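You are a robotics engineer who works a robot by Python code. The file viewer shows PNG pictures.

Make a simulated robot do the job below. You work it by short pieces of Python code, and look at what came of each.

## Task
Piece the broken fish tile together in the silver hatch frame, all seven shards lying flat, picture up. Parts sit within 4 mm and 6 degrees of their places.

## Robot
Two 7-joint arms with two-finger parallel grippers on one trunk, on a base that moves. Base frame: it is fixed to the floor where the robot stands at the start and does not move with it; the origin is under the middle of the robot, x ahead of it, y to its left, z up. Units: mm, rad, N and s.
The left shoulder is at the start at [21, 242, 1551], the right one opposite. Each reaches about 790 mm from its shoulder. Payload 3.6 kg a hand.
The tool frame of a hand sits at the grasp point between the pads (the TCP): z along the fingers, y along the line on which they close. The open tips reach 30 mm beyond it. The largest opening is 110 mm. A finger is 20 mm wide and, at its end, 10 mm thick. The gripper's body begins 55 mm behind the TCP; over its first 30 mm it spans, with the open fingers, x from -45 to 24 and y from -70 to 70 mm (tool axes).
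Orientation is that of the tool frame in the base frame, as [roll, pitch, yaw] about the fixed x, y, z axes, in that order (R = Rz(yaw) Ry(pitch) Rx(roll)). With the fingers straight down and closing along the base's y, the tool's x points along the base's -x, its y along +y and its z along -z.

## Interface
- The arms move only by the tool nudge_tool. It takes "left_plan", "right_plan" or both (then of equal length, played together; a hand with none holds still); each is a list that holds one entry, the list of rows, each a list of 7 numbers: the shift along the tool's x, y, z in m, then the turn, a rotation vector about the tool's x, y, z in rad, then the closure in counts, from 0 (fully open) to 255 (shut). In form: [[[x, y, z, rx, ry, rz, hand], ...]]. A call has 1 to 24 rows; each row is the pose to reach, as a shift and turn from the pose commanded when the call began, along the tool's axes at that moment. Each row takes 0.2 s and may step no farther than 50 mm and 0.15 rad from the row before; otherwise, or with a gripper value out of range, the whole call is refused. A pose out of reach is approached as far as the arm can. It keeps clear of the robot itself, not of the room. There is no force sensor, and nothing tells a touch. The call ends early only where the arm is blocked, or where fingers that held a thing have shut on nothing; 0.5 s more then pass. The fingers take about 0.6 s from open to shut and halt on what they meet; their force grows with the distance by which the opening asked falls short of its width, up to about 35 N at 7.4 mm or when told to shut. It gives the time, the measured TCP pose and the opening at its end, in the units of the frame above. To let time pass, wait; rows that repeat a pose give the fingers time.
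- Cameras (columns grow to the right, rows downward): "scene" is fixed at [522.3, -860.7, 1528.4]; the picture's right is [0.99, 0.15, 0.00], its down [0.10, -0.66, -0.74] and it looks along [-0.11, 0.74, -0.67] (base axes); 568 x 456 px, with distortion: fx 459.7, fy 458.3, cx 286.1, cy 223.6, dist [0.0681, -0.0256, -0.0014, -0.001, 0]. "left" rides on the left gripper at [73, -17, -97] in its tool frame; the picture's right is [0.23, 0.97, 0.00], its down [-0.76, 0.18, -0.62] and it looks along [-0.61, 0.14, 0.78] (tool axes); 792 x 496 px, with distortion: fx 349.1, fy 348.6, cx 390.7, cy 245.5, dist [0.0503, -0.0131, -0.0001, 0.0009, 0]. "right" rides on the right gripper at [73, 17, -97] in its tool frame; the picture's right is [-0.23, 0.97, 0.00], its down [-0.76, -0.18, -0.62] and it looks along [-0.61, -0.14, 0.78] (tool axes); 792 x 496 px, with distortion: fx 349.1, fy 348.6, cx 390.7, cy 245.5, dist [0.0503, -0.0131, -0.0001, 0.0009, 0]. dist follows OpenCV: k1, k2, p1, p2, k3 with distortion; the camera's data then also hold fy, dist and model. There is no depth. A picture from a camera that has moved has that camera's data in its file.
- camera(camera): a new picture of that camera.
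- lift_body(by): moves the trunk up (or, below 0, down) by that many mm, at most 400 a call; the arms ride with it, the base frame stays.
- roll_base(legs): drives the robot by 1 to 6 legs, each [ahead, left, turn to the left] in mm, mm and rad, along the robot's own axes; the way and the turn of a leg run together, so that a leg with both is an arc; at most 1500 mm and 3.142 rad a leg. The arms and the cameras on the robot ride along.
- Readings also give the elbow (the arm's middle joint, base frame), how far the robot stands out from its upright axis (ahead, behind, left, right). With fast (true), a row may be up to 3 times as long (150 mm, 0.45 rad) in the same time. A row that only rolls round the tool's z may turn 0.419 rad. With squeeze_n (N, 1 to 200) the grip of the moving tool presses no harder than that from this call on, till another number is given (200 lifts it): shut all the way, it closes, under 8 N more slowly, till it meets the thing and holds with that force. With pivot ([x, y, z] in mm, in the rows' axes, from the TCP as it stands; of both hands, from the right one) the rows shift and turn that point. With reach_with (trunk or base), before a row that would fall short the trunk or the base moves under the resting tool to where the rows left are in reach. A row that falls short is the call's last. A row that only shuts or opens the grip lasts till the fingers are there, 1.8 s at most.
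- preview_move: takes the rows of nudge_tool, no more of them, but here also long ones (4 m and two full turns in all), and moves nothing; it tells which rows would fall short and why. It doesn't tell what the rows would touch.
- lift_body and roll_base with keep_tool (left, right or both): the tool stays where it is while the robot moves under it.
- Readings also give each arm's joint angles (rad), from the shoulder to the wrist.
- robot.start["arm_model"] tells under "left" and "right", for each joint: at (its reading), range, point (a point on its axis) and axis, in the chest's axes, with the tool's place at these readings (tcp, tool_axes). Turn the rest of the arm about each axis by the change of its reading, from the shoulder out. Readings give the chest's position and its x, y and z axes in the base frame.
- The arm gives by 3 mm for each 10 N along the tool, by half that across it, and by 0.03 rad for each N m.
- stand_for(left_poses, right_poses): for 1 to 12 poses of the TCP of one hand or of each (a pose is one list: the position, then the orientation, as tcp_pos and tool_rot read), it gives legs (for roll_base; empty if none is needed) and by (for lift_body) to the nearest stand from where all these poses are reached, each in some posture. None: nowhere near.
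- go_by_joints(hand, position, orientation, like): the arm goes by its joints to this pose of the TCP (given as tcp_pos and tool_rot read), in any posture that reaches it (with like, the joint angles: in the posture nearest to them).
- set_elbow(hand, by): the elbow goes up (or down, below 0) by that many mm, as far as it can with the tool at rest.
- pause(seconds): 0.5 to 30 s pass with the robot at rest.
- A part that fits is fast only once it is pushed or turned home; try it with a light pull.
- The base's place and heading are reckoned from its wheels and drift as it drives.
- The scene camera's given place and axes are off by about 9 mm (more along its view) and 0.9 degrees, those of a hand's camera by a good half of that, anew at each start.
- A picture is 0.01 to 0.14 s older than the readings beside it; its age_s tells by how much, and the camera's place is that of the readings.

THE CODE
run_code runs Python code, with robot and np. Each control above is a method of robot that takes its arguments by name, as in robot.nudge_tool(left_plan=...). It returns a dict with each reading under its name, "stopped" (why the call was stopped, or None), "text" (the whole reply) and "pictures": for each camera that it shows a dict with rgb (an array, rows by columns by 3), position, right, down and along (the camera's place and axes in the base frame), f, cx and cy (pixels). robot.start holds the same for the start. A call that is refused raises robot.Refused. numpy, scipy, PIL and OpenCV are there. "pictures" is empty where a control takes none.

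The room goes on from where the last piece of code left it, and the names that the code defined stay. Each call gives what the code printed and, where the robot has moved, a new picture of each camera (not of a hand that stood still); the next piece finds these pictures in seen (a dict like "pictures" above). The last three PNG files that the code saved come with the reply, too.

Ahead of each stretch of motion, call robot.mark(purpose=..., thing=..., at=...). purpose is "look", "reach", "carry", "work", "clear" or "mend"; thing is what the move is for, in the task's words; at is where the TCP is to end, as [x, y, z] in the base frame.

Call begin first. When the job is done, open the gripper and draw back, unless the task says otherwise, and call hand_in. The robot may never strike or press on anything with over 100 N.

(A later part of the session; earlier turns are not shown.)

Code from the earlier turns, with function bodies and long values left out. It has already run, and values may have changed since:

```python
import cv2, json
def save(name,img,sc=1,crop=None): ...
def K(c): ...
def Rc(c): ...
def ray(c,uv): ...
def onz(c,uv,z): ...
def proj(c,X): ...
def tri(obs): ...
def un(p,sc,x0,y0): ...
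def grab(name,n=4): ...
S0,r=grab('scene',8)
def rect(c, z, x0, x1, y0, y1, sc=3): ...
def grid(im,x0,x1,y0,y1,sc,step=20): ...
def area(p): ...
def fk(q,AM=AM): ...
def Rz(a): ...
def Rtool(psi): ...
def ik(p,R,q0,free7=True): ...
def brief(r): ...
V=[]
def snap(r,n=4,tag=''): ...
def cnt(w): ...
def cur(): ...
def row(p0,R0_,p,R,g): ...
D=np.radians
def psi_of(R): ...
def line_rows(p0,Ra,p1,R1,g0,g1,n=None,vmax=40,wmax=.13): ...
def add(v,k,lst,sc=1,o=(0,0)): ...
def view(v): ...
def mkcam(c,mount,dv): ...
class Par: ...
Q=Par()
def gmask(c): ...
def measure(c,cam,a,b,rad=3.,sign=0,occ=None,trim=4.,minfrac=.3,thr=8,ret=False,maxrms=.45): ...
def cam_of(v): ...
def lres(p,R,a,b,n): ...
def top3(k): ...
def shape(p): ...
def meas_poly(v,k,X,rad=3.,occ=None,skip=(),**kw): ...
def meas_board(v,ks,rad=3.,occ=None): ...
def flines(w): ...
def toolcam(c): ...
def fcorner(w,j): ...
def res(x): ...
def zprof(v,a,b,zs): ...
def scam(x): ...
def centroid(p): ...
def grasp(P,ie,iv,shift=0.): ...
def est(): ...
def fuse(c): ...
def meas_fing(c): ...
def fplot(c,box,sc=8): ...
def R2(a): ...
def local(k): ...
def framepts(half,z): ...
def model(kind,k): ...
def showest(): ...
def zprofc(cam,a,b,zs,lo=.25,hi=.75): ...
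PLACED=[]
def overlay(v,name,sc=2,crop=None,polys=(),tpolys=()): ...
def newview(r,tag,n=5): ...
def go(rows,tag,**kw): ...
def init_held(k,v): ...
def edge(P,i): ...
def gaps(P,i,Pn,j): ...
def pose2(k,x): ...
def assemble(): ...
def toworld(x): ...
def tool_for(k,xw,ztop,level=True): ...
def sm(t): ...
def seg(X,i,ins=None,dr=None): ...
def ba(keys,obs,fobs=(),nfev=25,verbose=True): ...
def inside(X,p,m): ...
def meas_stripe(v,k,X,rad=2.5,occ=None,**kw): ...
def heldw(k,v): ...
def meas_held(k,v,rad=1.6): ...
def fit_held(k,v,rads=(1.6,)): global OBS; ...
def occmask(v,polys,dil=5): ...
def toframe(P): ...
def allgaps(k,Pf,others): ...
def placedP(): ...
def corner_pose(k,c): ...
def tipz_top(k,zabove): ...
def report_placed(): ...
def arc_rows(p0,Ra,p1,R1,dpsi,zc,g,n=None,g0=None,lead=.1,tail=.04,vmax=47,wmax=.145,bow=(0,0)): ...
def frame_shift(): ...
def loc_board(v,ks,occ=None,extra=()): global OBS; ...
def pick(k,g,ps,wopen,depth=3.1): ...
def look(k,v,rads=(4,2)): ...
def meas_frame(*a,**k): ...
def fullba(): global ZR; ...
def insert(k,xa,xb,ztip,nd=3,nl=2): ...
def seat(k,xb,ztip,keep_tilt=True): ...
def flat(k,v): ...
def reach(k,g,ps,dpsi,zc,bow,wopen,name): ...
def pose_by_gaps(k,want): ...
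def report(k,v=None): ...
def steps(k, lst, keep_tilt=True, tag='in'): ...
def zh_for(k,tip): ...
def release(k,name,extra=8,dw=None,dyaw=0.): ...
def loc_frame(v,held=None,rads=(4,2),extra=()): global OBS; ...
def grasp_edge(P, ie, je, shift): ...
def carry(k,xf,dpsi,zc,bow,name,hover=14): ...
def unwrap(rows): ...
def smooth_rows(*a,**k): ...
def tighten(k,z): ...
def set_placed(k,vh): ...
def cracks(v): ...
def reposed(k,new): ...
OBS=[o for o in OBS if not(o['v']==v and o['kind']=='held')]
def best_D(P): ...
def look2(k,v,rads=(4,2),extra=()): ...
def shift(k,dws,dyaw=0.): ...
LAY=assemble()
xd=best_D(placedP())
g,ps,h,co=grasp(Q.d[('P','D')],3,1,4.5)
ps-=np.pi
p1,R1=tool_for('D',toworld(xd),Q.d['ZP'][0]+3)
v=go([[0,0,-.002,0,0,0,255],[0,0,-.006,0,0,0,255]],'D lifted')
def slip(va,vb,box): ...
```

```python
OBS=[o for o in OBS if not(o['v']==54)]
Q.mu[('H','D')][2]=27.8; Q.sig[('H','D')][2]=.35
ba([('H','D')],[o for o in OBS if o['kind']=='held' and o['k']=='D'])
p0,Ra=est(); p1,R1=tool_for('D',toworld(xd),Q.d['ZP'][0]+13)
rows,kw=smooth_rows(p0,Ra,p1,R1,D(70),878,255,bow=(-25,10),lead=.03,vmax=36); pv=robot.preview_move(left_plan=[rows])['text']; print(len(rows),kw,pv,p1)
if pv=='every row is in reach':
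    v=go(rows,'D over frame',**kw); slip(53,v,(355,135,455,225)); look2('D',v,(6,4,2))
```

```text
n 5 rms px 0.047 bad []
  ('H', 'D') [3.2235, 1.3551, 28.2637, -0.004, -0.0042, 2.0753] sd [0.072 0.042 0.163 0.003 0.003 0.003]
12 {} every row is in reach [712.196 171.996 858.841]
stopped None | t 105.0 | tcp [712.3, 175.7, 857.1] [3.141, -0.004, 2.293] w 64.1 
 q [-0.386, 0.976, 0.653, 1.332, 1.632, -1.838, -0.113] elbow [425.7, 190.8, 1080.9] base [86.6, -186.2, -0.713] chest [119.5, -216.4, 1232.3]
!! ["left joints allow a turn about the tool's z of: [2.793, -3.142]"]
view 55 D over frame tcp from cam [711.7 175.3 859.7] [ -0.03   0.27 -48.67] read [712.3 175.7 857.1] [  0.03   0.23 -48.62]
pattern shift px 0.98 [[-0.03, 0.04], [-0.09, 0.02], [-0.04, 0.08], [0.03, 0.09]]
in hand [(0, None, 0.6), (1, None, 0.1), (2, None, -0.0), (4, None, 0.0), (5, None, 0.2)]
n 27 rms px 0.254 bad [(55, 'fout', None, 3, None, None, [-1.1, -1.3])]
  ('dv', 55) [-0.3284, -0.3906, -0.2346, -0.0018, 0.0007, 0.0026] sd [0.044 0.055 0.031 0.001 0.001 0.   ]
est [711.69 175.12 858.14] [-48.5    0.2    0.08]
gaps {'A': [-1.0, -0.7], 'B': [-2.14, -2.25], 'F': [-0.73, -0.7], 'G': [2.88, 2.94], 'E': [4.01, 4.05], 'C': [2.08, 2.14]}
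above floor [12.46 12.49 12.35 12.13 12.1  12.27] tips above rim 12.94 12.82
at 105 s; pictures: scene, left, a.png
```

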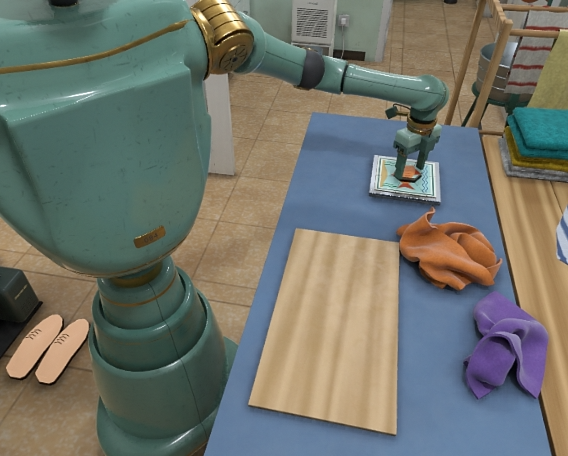

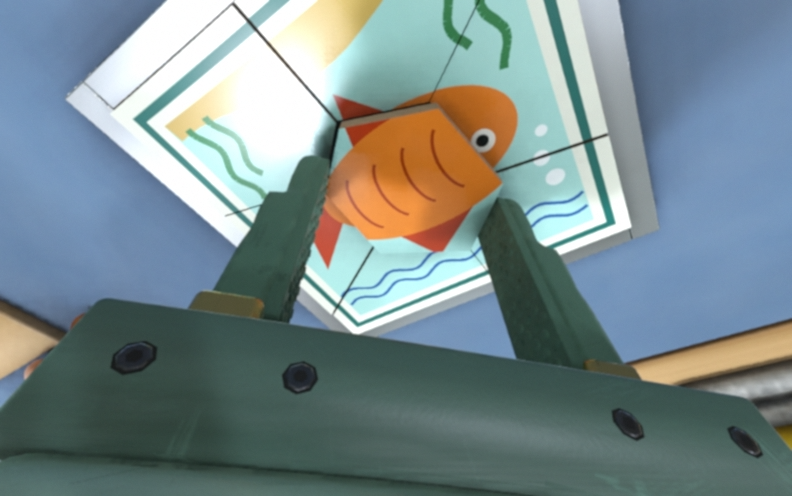

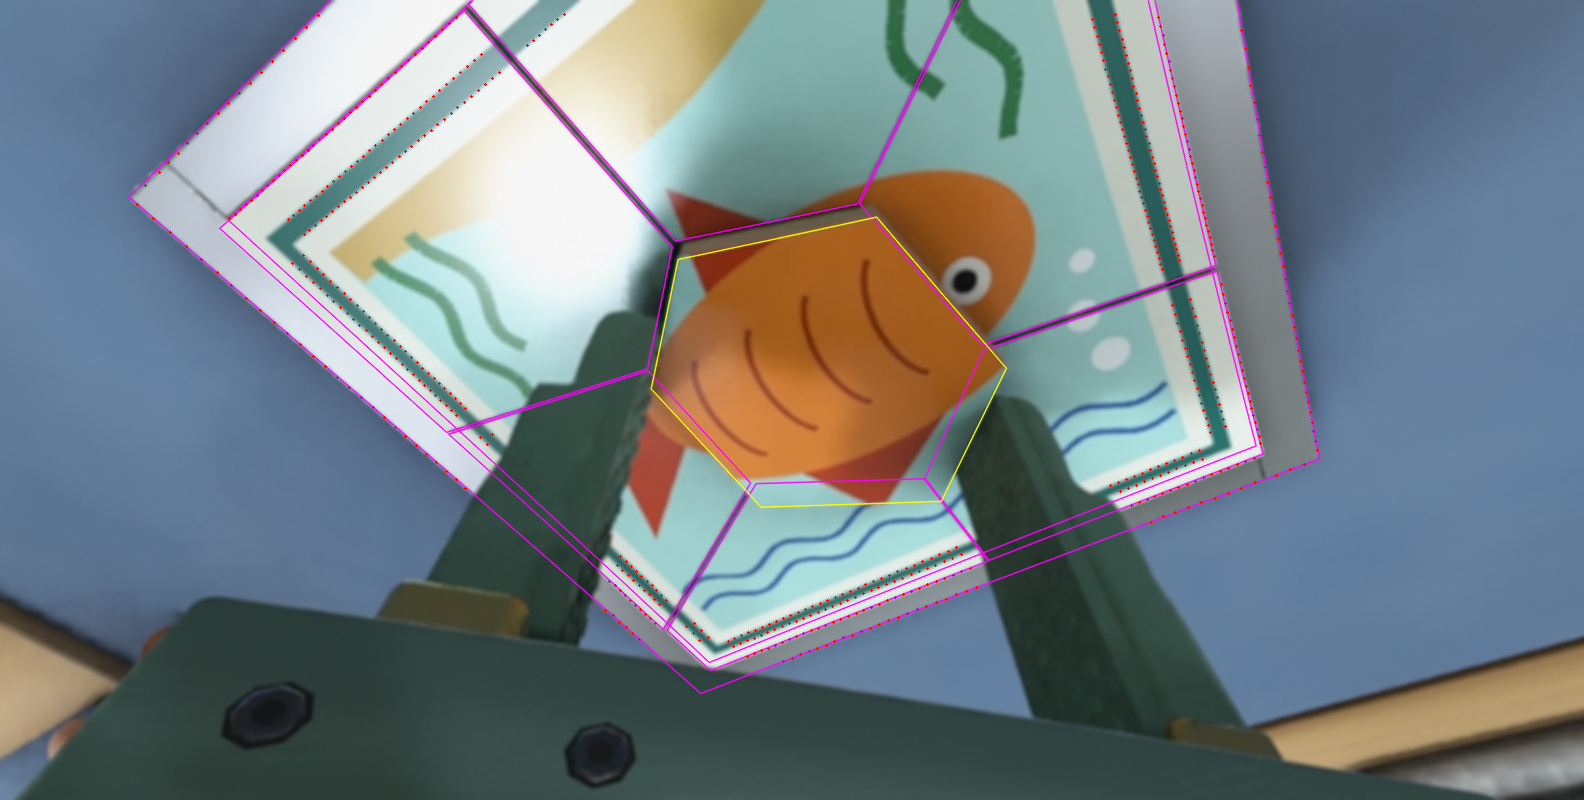

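```python
cracks(len(V)-1)
p0,Ra=est(); p1,R1=tool_for('D',toworld(xd),Q.d['ZP'][0]+8.8); print(p1-p0,np.degrees(psi_of(R1)-psi_of(Ra)))
d=p1-p0+[0,.8,0]
shift('D',[d*[.8,.8,.5],d],0.)
def todo():
    p0,Ra=est(); p1,R1=tool_for('D',toworld(xd),Q.d['ZP'][0]+2.6); h=Q.d[('H','D')][:3]; d=(p1+R1@h)-(p0+Ra@h); print('to go',d.round(2),np.degrees(psi_of(R1)-psi_of(Ra)).round(2)); return d
todo(); slip(53,len(V)-1,(355,135,455,225)); cracks(len(V)-1)
```

```text
crack centre off model / dark width {'AC': (-0.01, 0.74), 'AB': (-0.05, 0.24), 'BF': (-0.02, 0.84), 'GE': (0.07, 0.76)}
[ 0.508 -3.12  -3.5  ] -0.1020839483874625
stopped None | t 105.6 | tcp [713.4, 172.5, 854.8] [3.141, -0.004, 2.293] w 64.1 
 q [-0.375, 0.974, 0.635, 1.33, 1.623, -1.829, -0.112] elbow [427.3, 192.2, 1080.6] base [86.7, -186.2, -0.713] chest [119.5, -216.4, 1232.3]
!! ["left joints allow a turn about the tool's z of: [2.793, -3.142]"]
view 56 D in tcp from cam [713.6 172.1 855.4] [ -0.04   0.29 -48.64] read [713.4 172.5 854.8] [  0.03   0.23 -48.62]
in hand [(0, None, 0.4), (1, None, 0.1), (2, None, -0.0), (5, None, 0.2)]
n 28 rms px 0.236 bad [(56, 'fout', None, 3, None, None, [-1.0, -1.2])]
  ('dv', 56) [-0.8788, -0.3126, 0.1972, -0.0004, -0.001, -0.0003] sd [0.038 0.048 0.027 0.001 0.001 0.   ]
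est [712.63 171.97 855.31] [-48.65   0.12   0.17]
gaps {'A': [1.19, 1.4], 'B': [1.14, 0.92], 'F': [0.65, 0.6], 'G': [0.41, 0.36], 'E': [0.97, 0.9], 'C': [0.99, 0.99]}
above floor [9.56 9.59 9.51 9.36 9.34 9.45] tips above rim 10.04 10.07
moved [ 0.94 -3.15 -2.83] asked [ 0.508 -2.32  -3.5  ]
to go [-0.38  0.11 -6.86] 0.05
pattern shift px 0.98 [[0.01, 0.04], [-0.05, 0.07], [-0.02, 0.09], [0.04, 0.06]]
crack centre off model / dark width {'AC': (-0.02, 0.73), 'AB': (-0.05, 0.25), 'BF': (-0.03, 0.85), 'GE': (0.05, 0.75)}
at 106 s; pictures: scene, left, a.png
```

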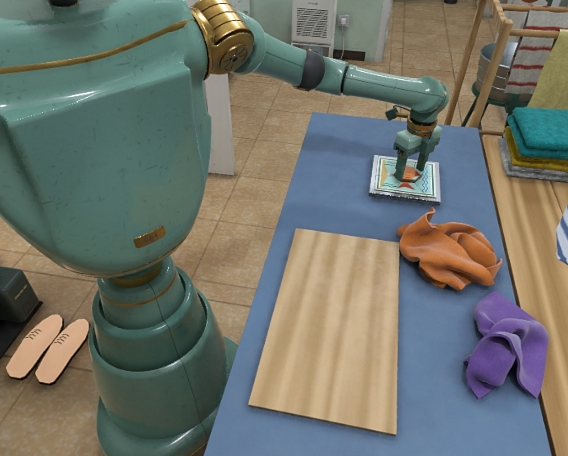

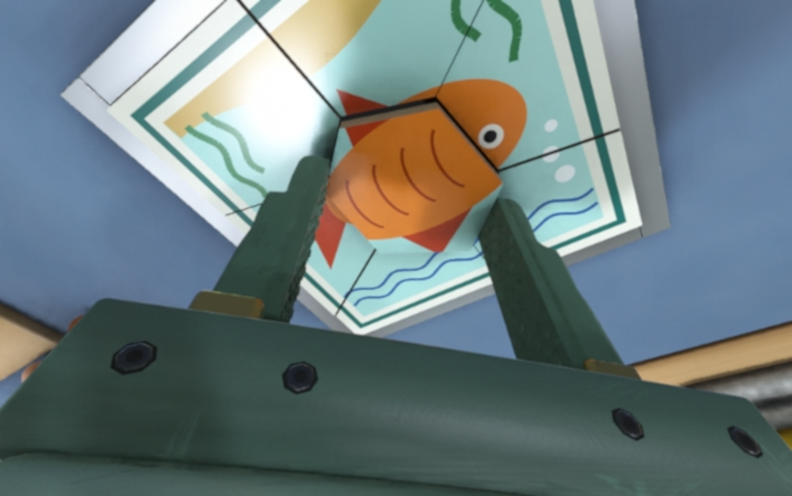

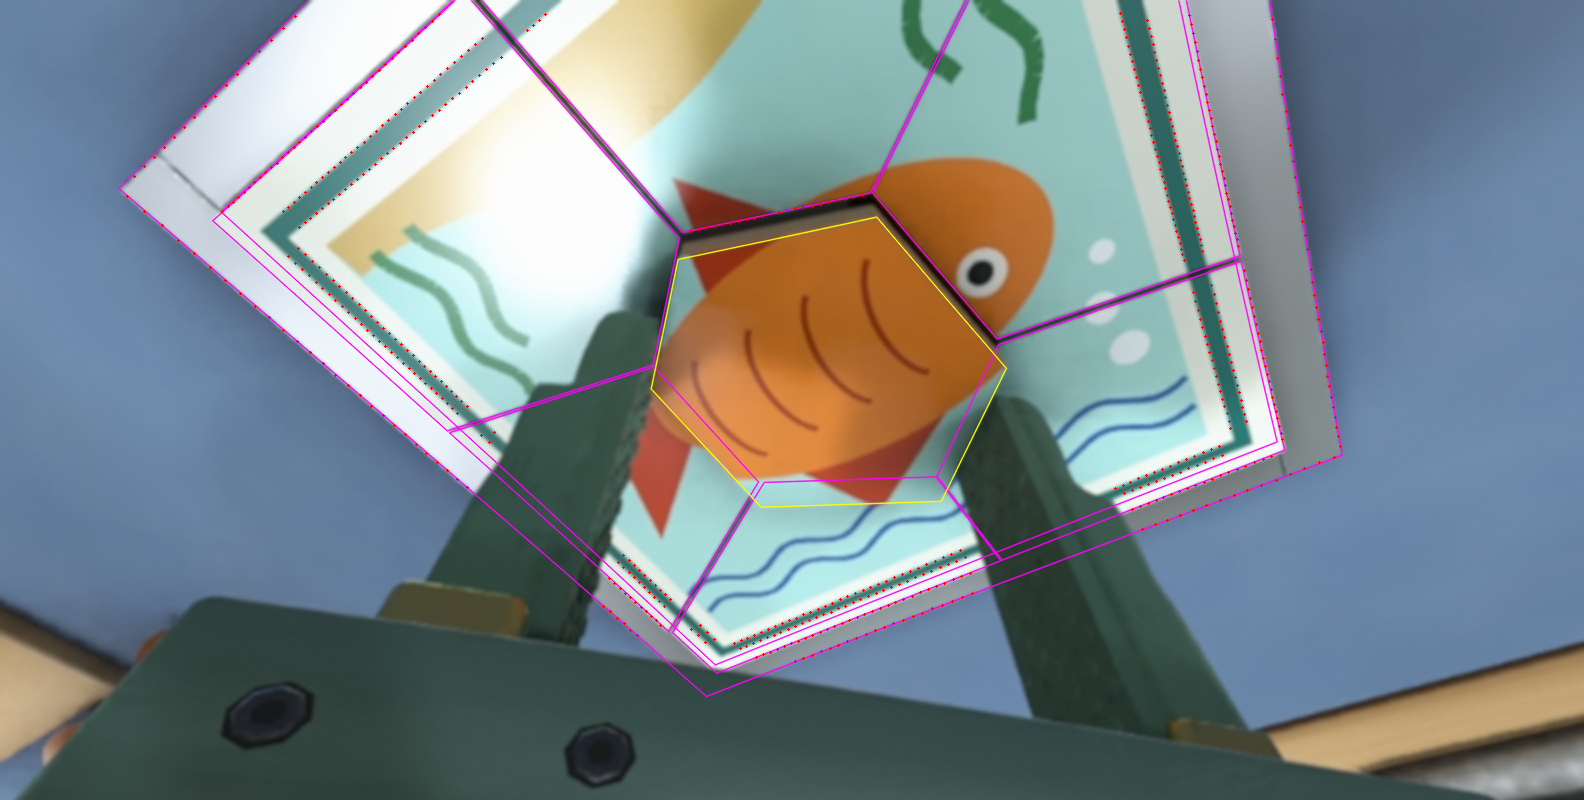

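```python
shift('D',[(-0.4,0.,-1.8)]); todo(); slip(53,len(V)-1,(355,135,455,225))
```

```text
stopped None | t 106.1 | tcp [710.9, 171.8, 852.6] [3.141, -0.004, 2.293] w 64.1 
 q [-0.374, 0.97, 0.632, 1.328, 1.616, -1.824, -0.115] elbow [424.7, 188.2, 1074.2] base [86.7, -186.2, -0.713] chest [119.6, -216.4, 1232.3]
!! ["left joints allow a turn about the tool's z of: [2.793, -3.142]"]
view 57 D in tcp from cam [712.8 171.2 852.4] [  0.07   0.17 -48.61] read [710.9 171.8 852.6] [  0.03   0.23 -48.62]
in hand [(0, None, 0.3), (1, None, 0.1), (2, None, 0.1), (5, None, 0.3)]
n 27 rms px 0.275 bad [(57, 'fout', None, 3, None, None, [-1.2, -1.4])]
  ('dv', 57) [0.3051, 0.3006, 0.2291, -0.0005, 0.0002, -0.0002] sd [0.039 0.046 0.027 0.001 0.001 0.   ]
est [712.17 171.78 852.73] [-48.63   0.1    0.16]
gaps {'A': [0.84, 1.06], 'B': [1.24, 1.04], 'F': [1.11, 1.07], 'G': [0.69, 0.66], 'E': [0.77, 0.72], 'C': [0.51, 0.51]}
above floor [6.98 7.01 6.94 6.8  6.76 6.86] tips above rim 7.46 7.5
moved [-0.47 -0.18 -2.58] asked (-0.4, 0.0, -1.8)
to go [ 0.08  0.3  -4.28] 0.03
pattern shift px 0.98 [[0.01, 0.0], [-0.06, 0.02], [-0.06, 0.08], [0.02, 0.06]]
at 106 s; pictures: scene, a.png
```

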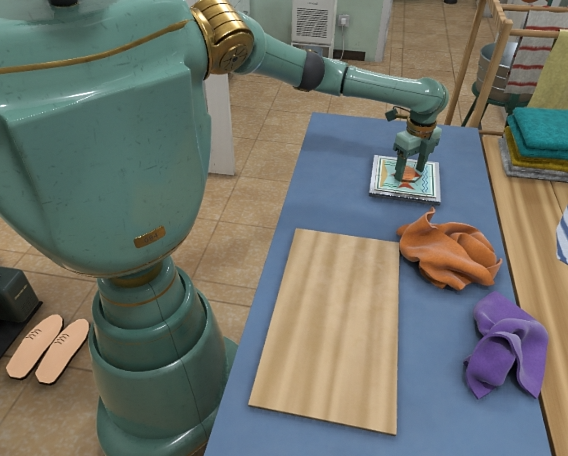

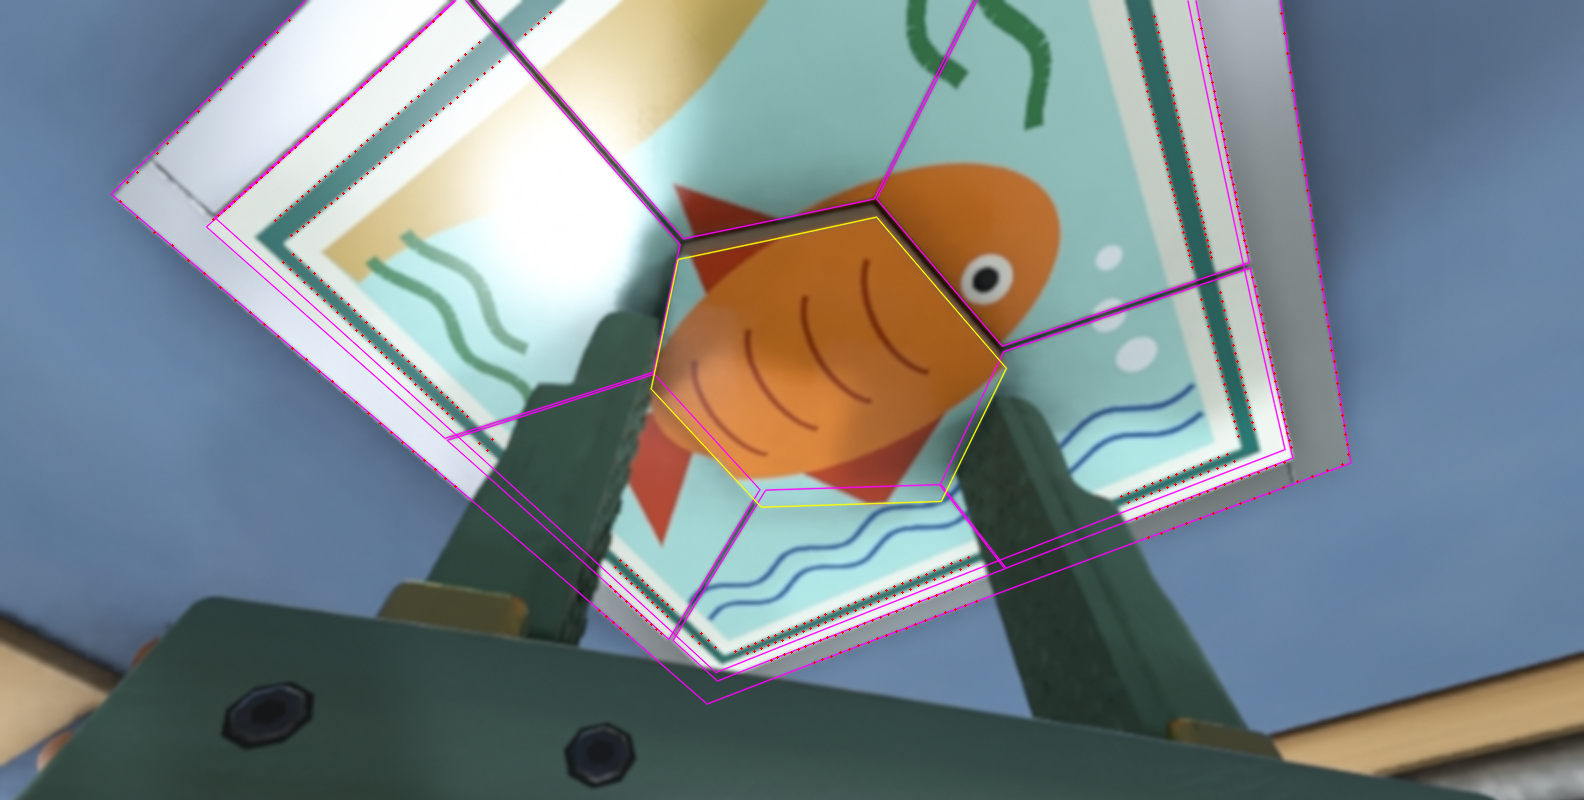

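```python
shift('D',[(0.05,0.1,-2.3),(0.05,0.15,-4.2)]); todo(); slip(53,len(V)-1,(355,135,455,225))
```

```text
stopped None | t 106.8 | tcp [712.6, 171.6, 849.4] [3.14, -0.005, 2.291] w 64.1 
 q [-0.363, 0.967, 0.62, 1.318, 1.607, -1.813, -0.126] elbow [426.9, 189.4, 1072.9] base [86.7, -186.2, -0.713] chest [119.6, -216.4, 1232.3]
!! ["left joints allow a turn about the tool's z of: [2.793, -3.142]"]
view 58 D in tcp from cam [713.4 170.6 849.2] [  0.04   0.28 -48.67] read [712.6 171.6 849.4] [  0.09   0.29 -48.74]
in hand [(0, None, -0.0), (1, None, 0.1), (4, None, 0.7), (5, None, 0.7)]
n 25 rms px 0.273 bad [(58, 'fout', None, 3, None, None, [-1.2, -1.3])]
  ('dv', 58) [-0.7689, 0.5203, -0.3308, -0.0013, -0.0006, 0.0006] sd [0.036 0.047 0.026 0.001 0.001 0.   ]
est [712.23 171.62 848.95] [-48.67   0.11   0.18]
gaps {'A': [0.98, 1.17], 'B': [1.42, 1.19], 'F': [1.18, 1.11], 'G': [0.56, 0.5], 'E': [0.63, 0.56], 'C': [0.48, 0.47]}
above floor [3.2  3.22 3.14 3.01 2.99 3.09] tips above rim 3.67 3.72
moved [ 0.07 -0.16 -3.79] asked (0.05, 0.15, -4.2)
to go [ 0.02  0.45 -0.5 ] 0.07
pattern shift px 0.98 [[0.0, 0.07], [-0.06, 0.05], [-0.02, 0.07], [0.05, 0.08]]
at 107 s; pictures: scene, left, a.png
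```

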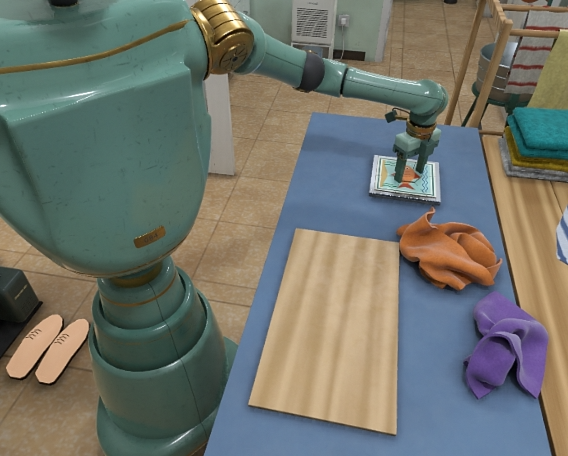

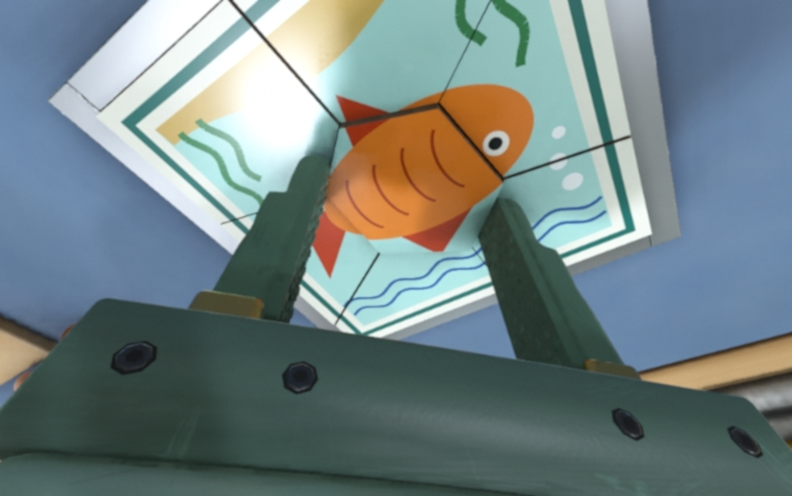

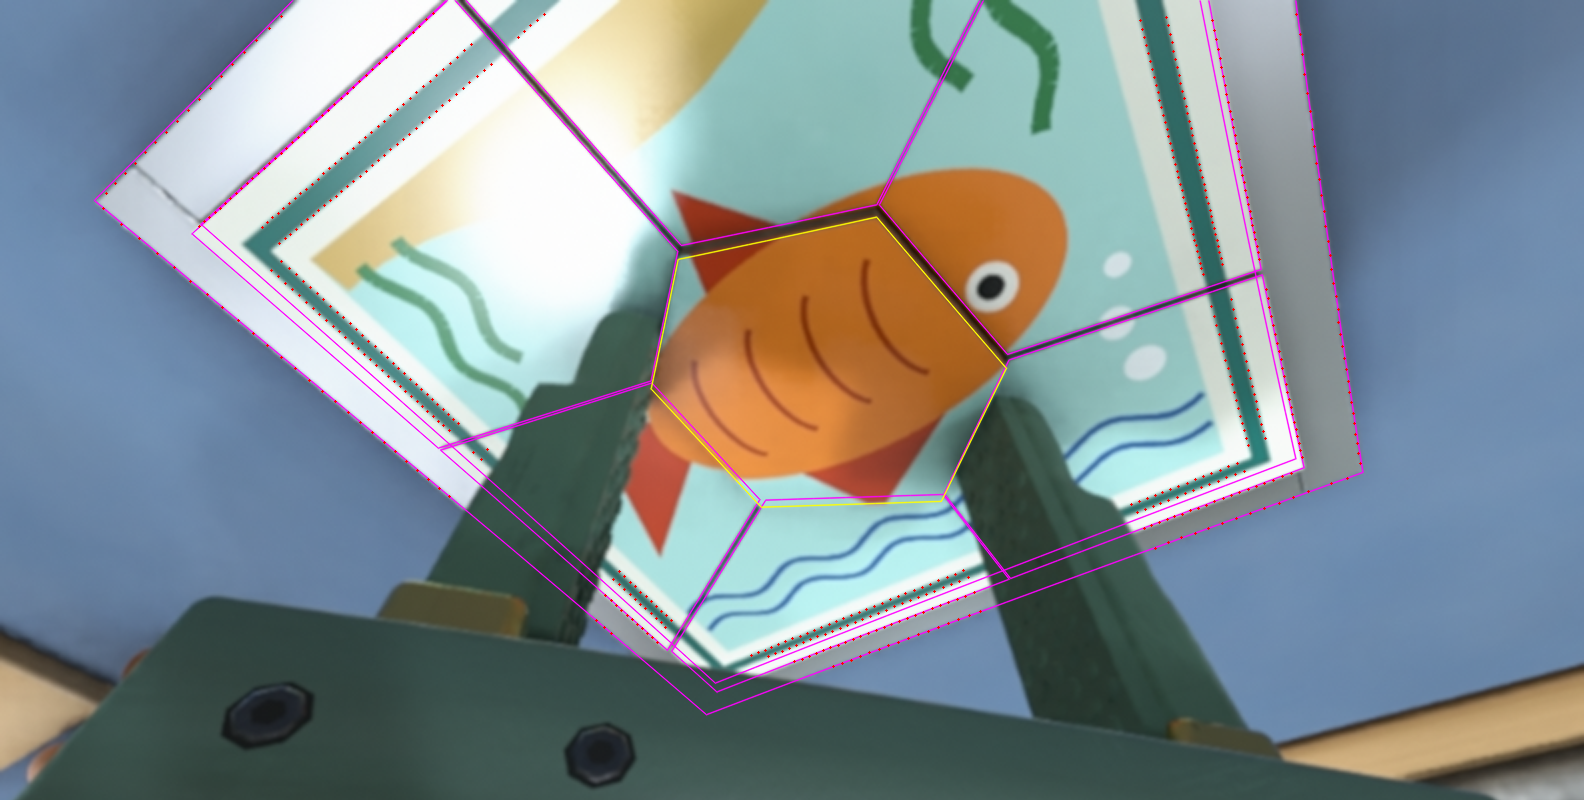

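```python
p0,Ra=est(); vh=len(V)-1
end=np.array([672,212,945.])
robot.mark(purpose='clear',thing='fish body shard',at=[float(x) for x in end])
rows=[row(p0,Ra,p0+[0,0.1,-.4],Ra,cnt(73))]
for s_,z_,w_ in [(0,-.004,78),(0,.04,84),(.03,.18,95),(.2,.42,110),(.5,.68,110),(.8,.88,110),(1,1,110)]:
    d=end-p0; rows.append(row(p0,Ra,p0+d*[s_,s_,z_],Ra,cnt(w_)))
rows=[[0,0,0,0,0,0,cnt(73)]]+rows[2:]
print(robot.preview_move(left_plan=[rows])['text'])
v=go(rows,'final')
set_placed('D',vh); loc_frame(v,None,(5,3,2)); showest(); cracks(v)
Sf=frame_shift()
B3=(605,805,74,274); im=rect(cam_of(v),Q.d['ZP'][0],*B3,5); save('a.png',np.rot90(im))
save('b.png',Sf['rgb'],8,(355,140,455,215))
```

```text
every row is in reach
stopped None | t 108.9 | tcp [671.9, 211.7, 944.4] [3.139, -0.005, 2.291] w 109.9 
 q [-0.703, 0.941, 1.072, 1.559, 1.869, -2.112, 0.024] elbow [382.4, 227.9, 1108.3] base [86.7, -186.2, -0.713] chest [119.5, -216.4, 1232.3]
!! ["left joints allow a turn about the tool's z of: [3.316, -2.967]"]
view 59 final tcp from cam [672.3 210.5 945.1] [  0.01   0.09 -48.65] read [671.9 211.7 944.4] [  0.15   0.29 -48.74]
n 27 rms px 0.124 bad []
  ('dv', 59) [-0.2581, 0.0076, 0.7948, 0.0001, -0.001, -0.0004] sd [0.122 0.125 0.133 0.001 0.001 0.   ]
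est [671.84 211.09 945.54] [-48.71   0.01   0.2 ]
crack centre off model / dark width {'AC': (0.02, 0.51), 'AD': (-0.12, 0.42), 'AB': (-0.04, 0.16), 'BD': (-0.12, 0.52), 'BF': (0.01, 0.7), 'FD': (-0.03, 0.57), 'FG': (0.02, 0.13), 'GD': (-0.01, 0.29), 'GE': (0.09, 0.64), 'ED': (0.05, 0.39), 'EC': (0.02, 0.22), 'CD': (0.03, 0.28)}
frame shift px [(0.49, [-3.200000047683716, -2.130000114440918]), (0.765, [-0.6600000262260437, -0.27000001072883606])]
at 109 s; pictures: scene, left, a.png, b.png
```

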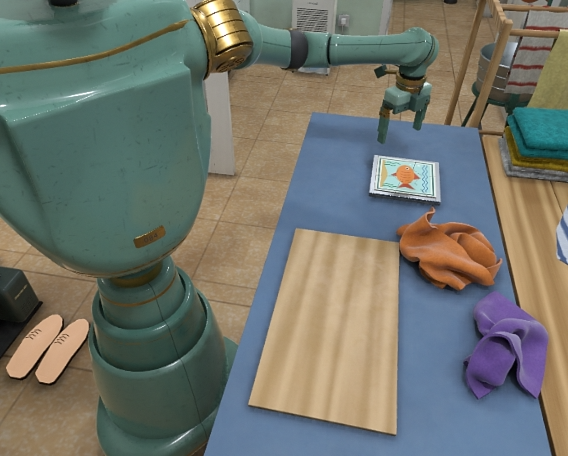

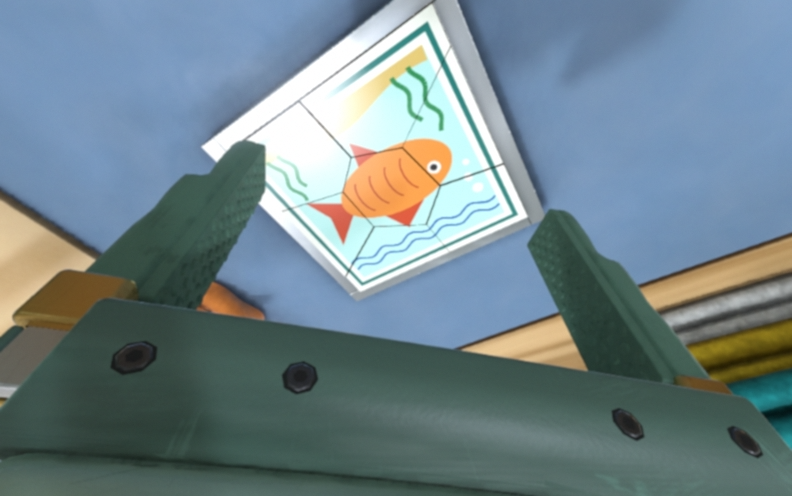

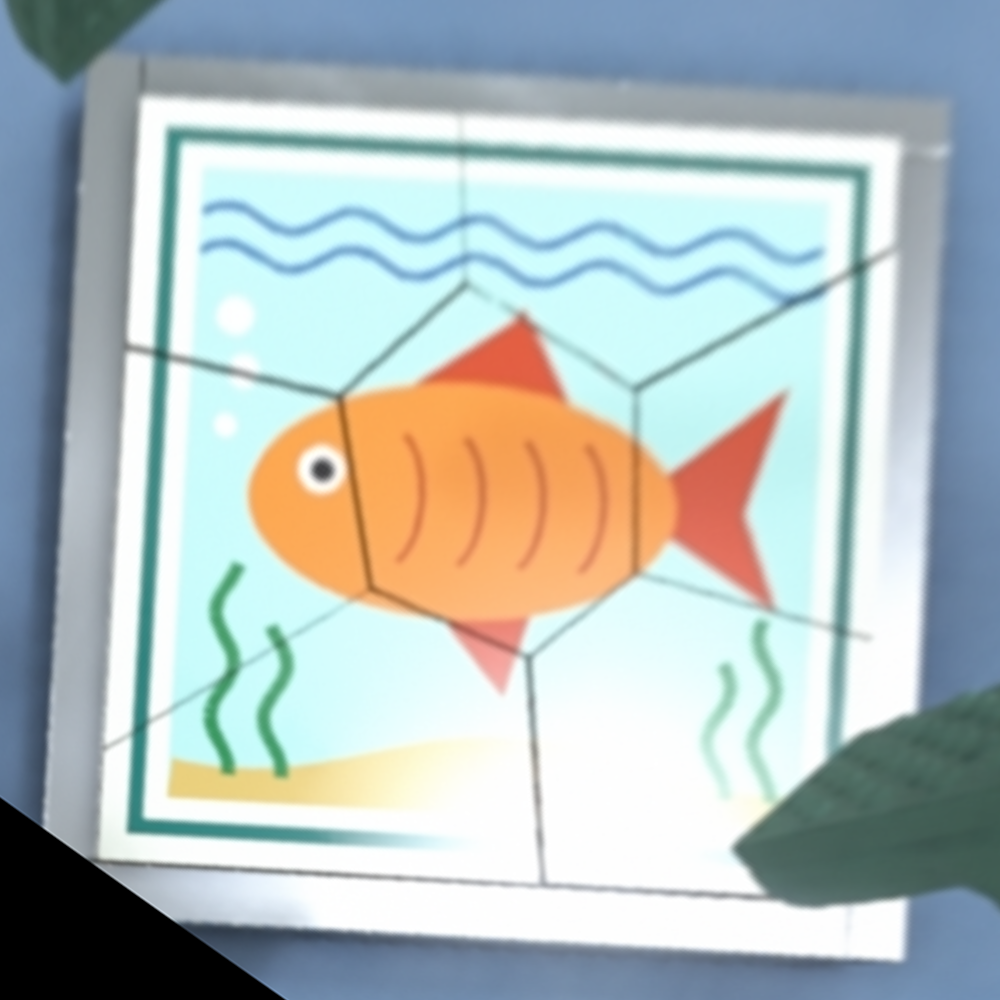

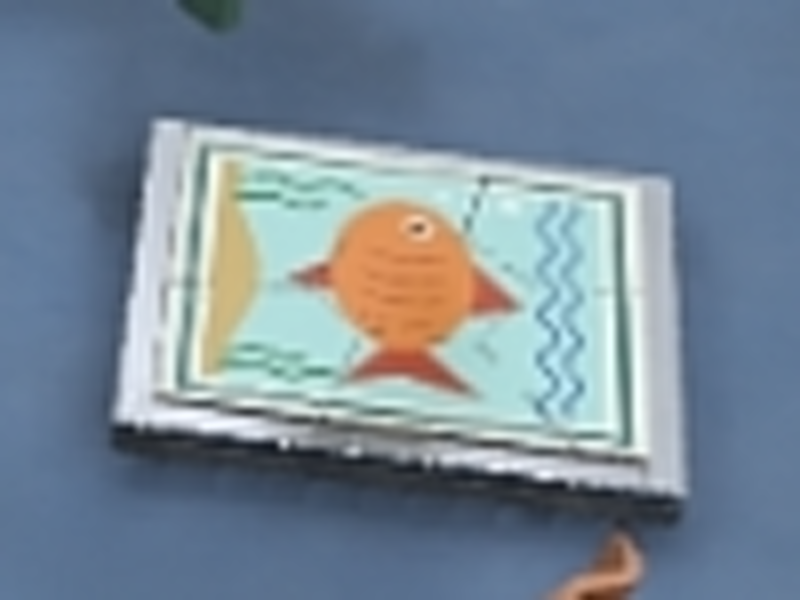

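```python
F=Q.d['F']
for k in PLACED:
    x=Q.d[('L',k)]; t=toworld(LAY[k[0]]); print(k[0],'off mm',np.linalg.norm(x[:2]-t[:2]).round(2),'deg',np.degrees((x[2]-t[2]+np.pi)%(2*np.pi)-np.pi).round(2))
for nm,(x0,y0,x1,y1) in [('frame corner',(430,200,448,206)),('frame side',(438,155,450,206)),('board',(240,390,410,440)),('orange cloth',(402,225,505,292)),('purple cloth',(462,295,550,400))]:
    a=cv2.cvtColor(S0['rgb'],cv2.COLOR_RGB2GRAY)[y0:y1,x0:x1].astype(np.float32); b=cv2.cvtColor(Sf['rgb'],cv2.COLOR_RGB2GRAY)[y0:y1,x0:x1].astype(np.float32)
    cc,Wm=cv2.findTransformECC(a,b,np.eye(2,3,dtype=np.float32),cv2.MOTION_TRANSLATION); print(nm,round(cc,3),Wm[:,2].round(2))
```

```text
A off mm 0.3 deg 0.04
G off mm 0.61 deg 0.02
F off mm 0.28 deg 0.13
C off mm 0.38 deg 0.02
B off mm 0.47 deg -0.03
E off mm 0.29 deg 0.09
D off mm 0.35 deg -0.04
frame corner 0.999 [-0.08 -0.01]
frame side 0.998 [-0.03  0.01]
board 0.965 [-0.06 -0.05]
orange cloth 1.0 [0.   0.02]
purple cloth 1.0 [ 0.02 -0.  ]
at 109 s; pictures: none, as the robot has not moved
```

Request:
hand_in()

```text
Handed in.
```

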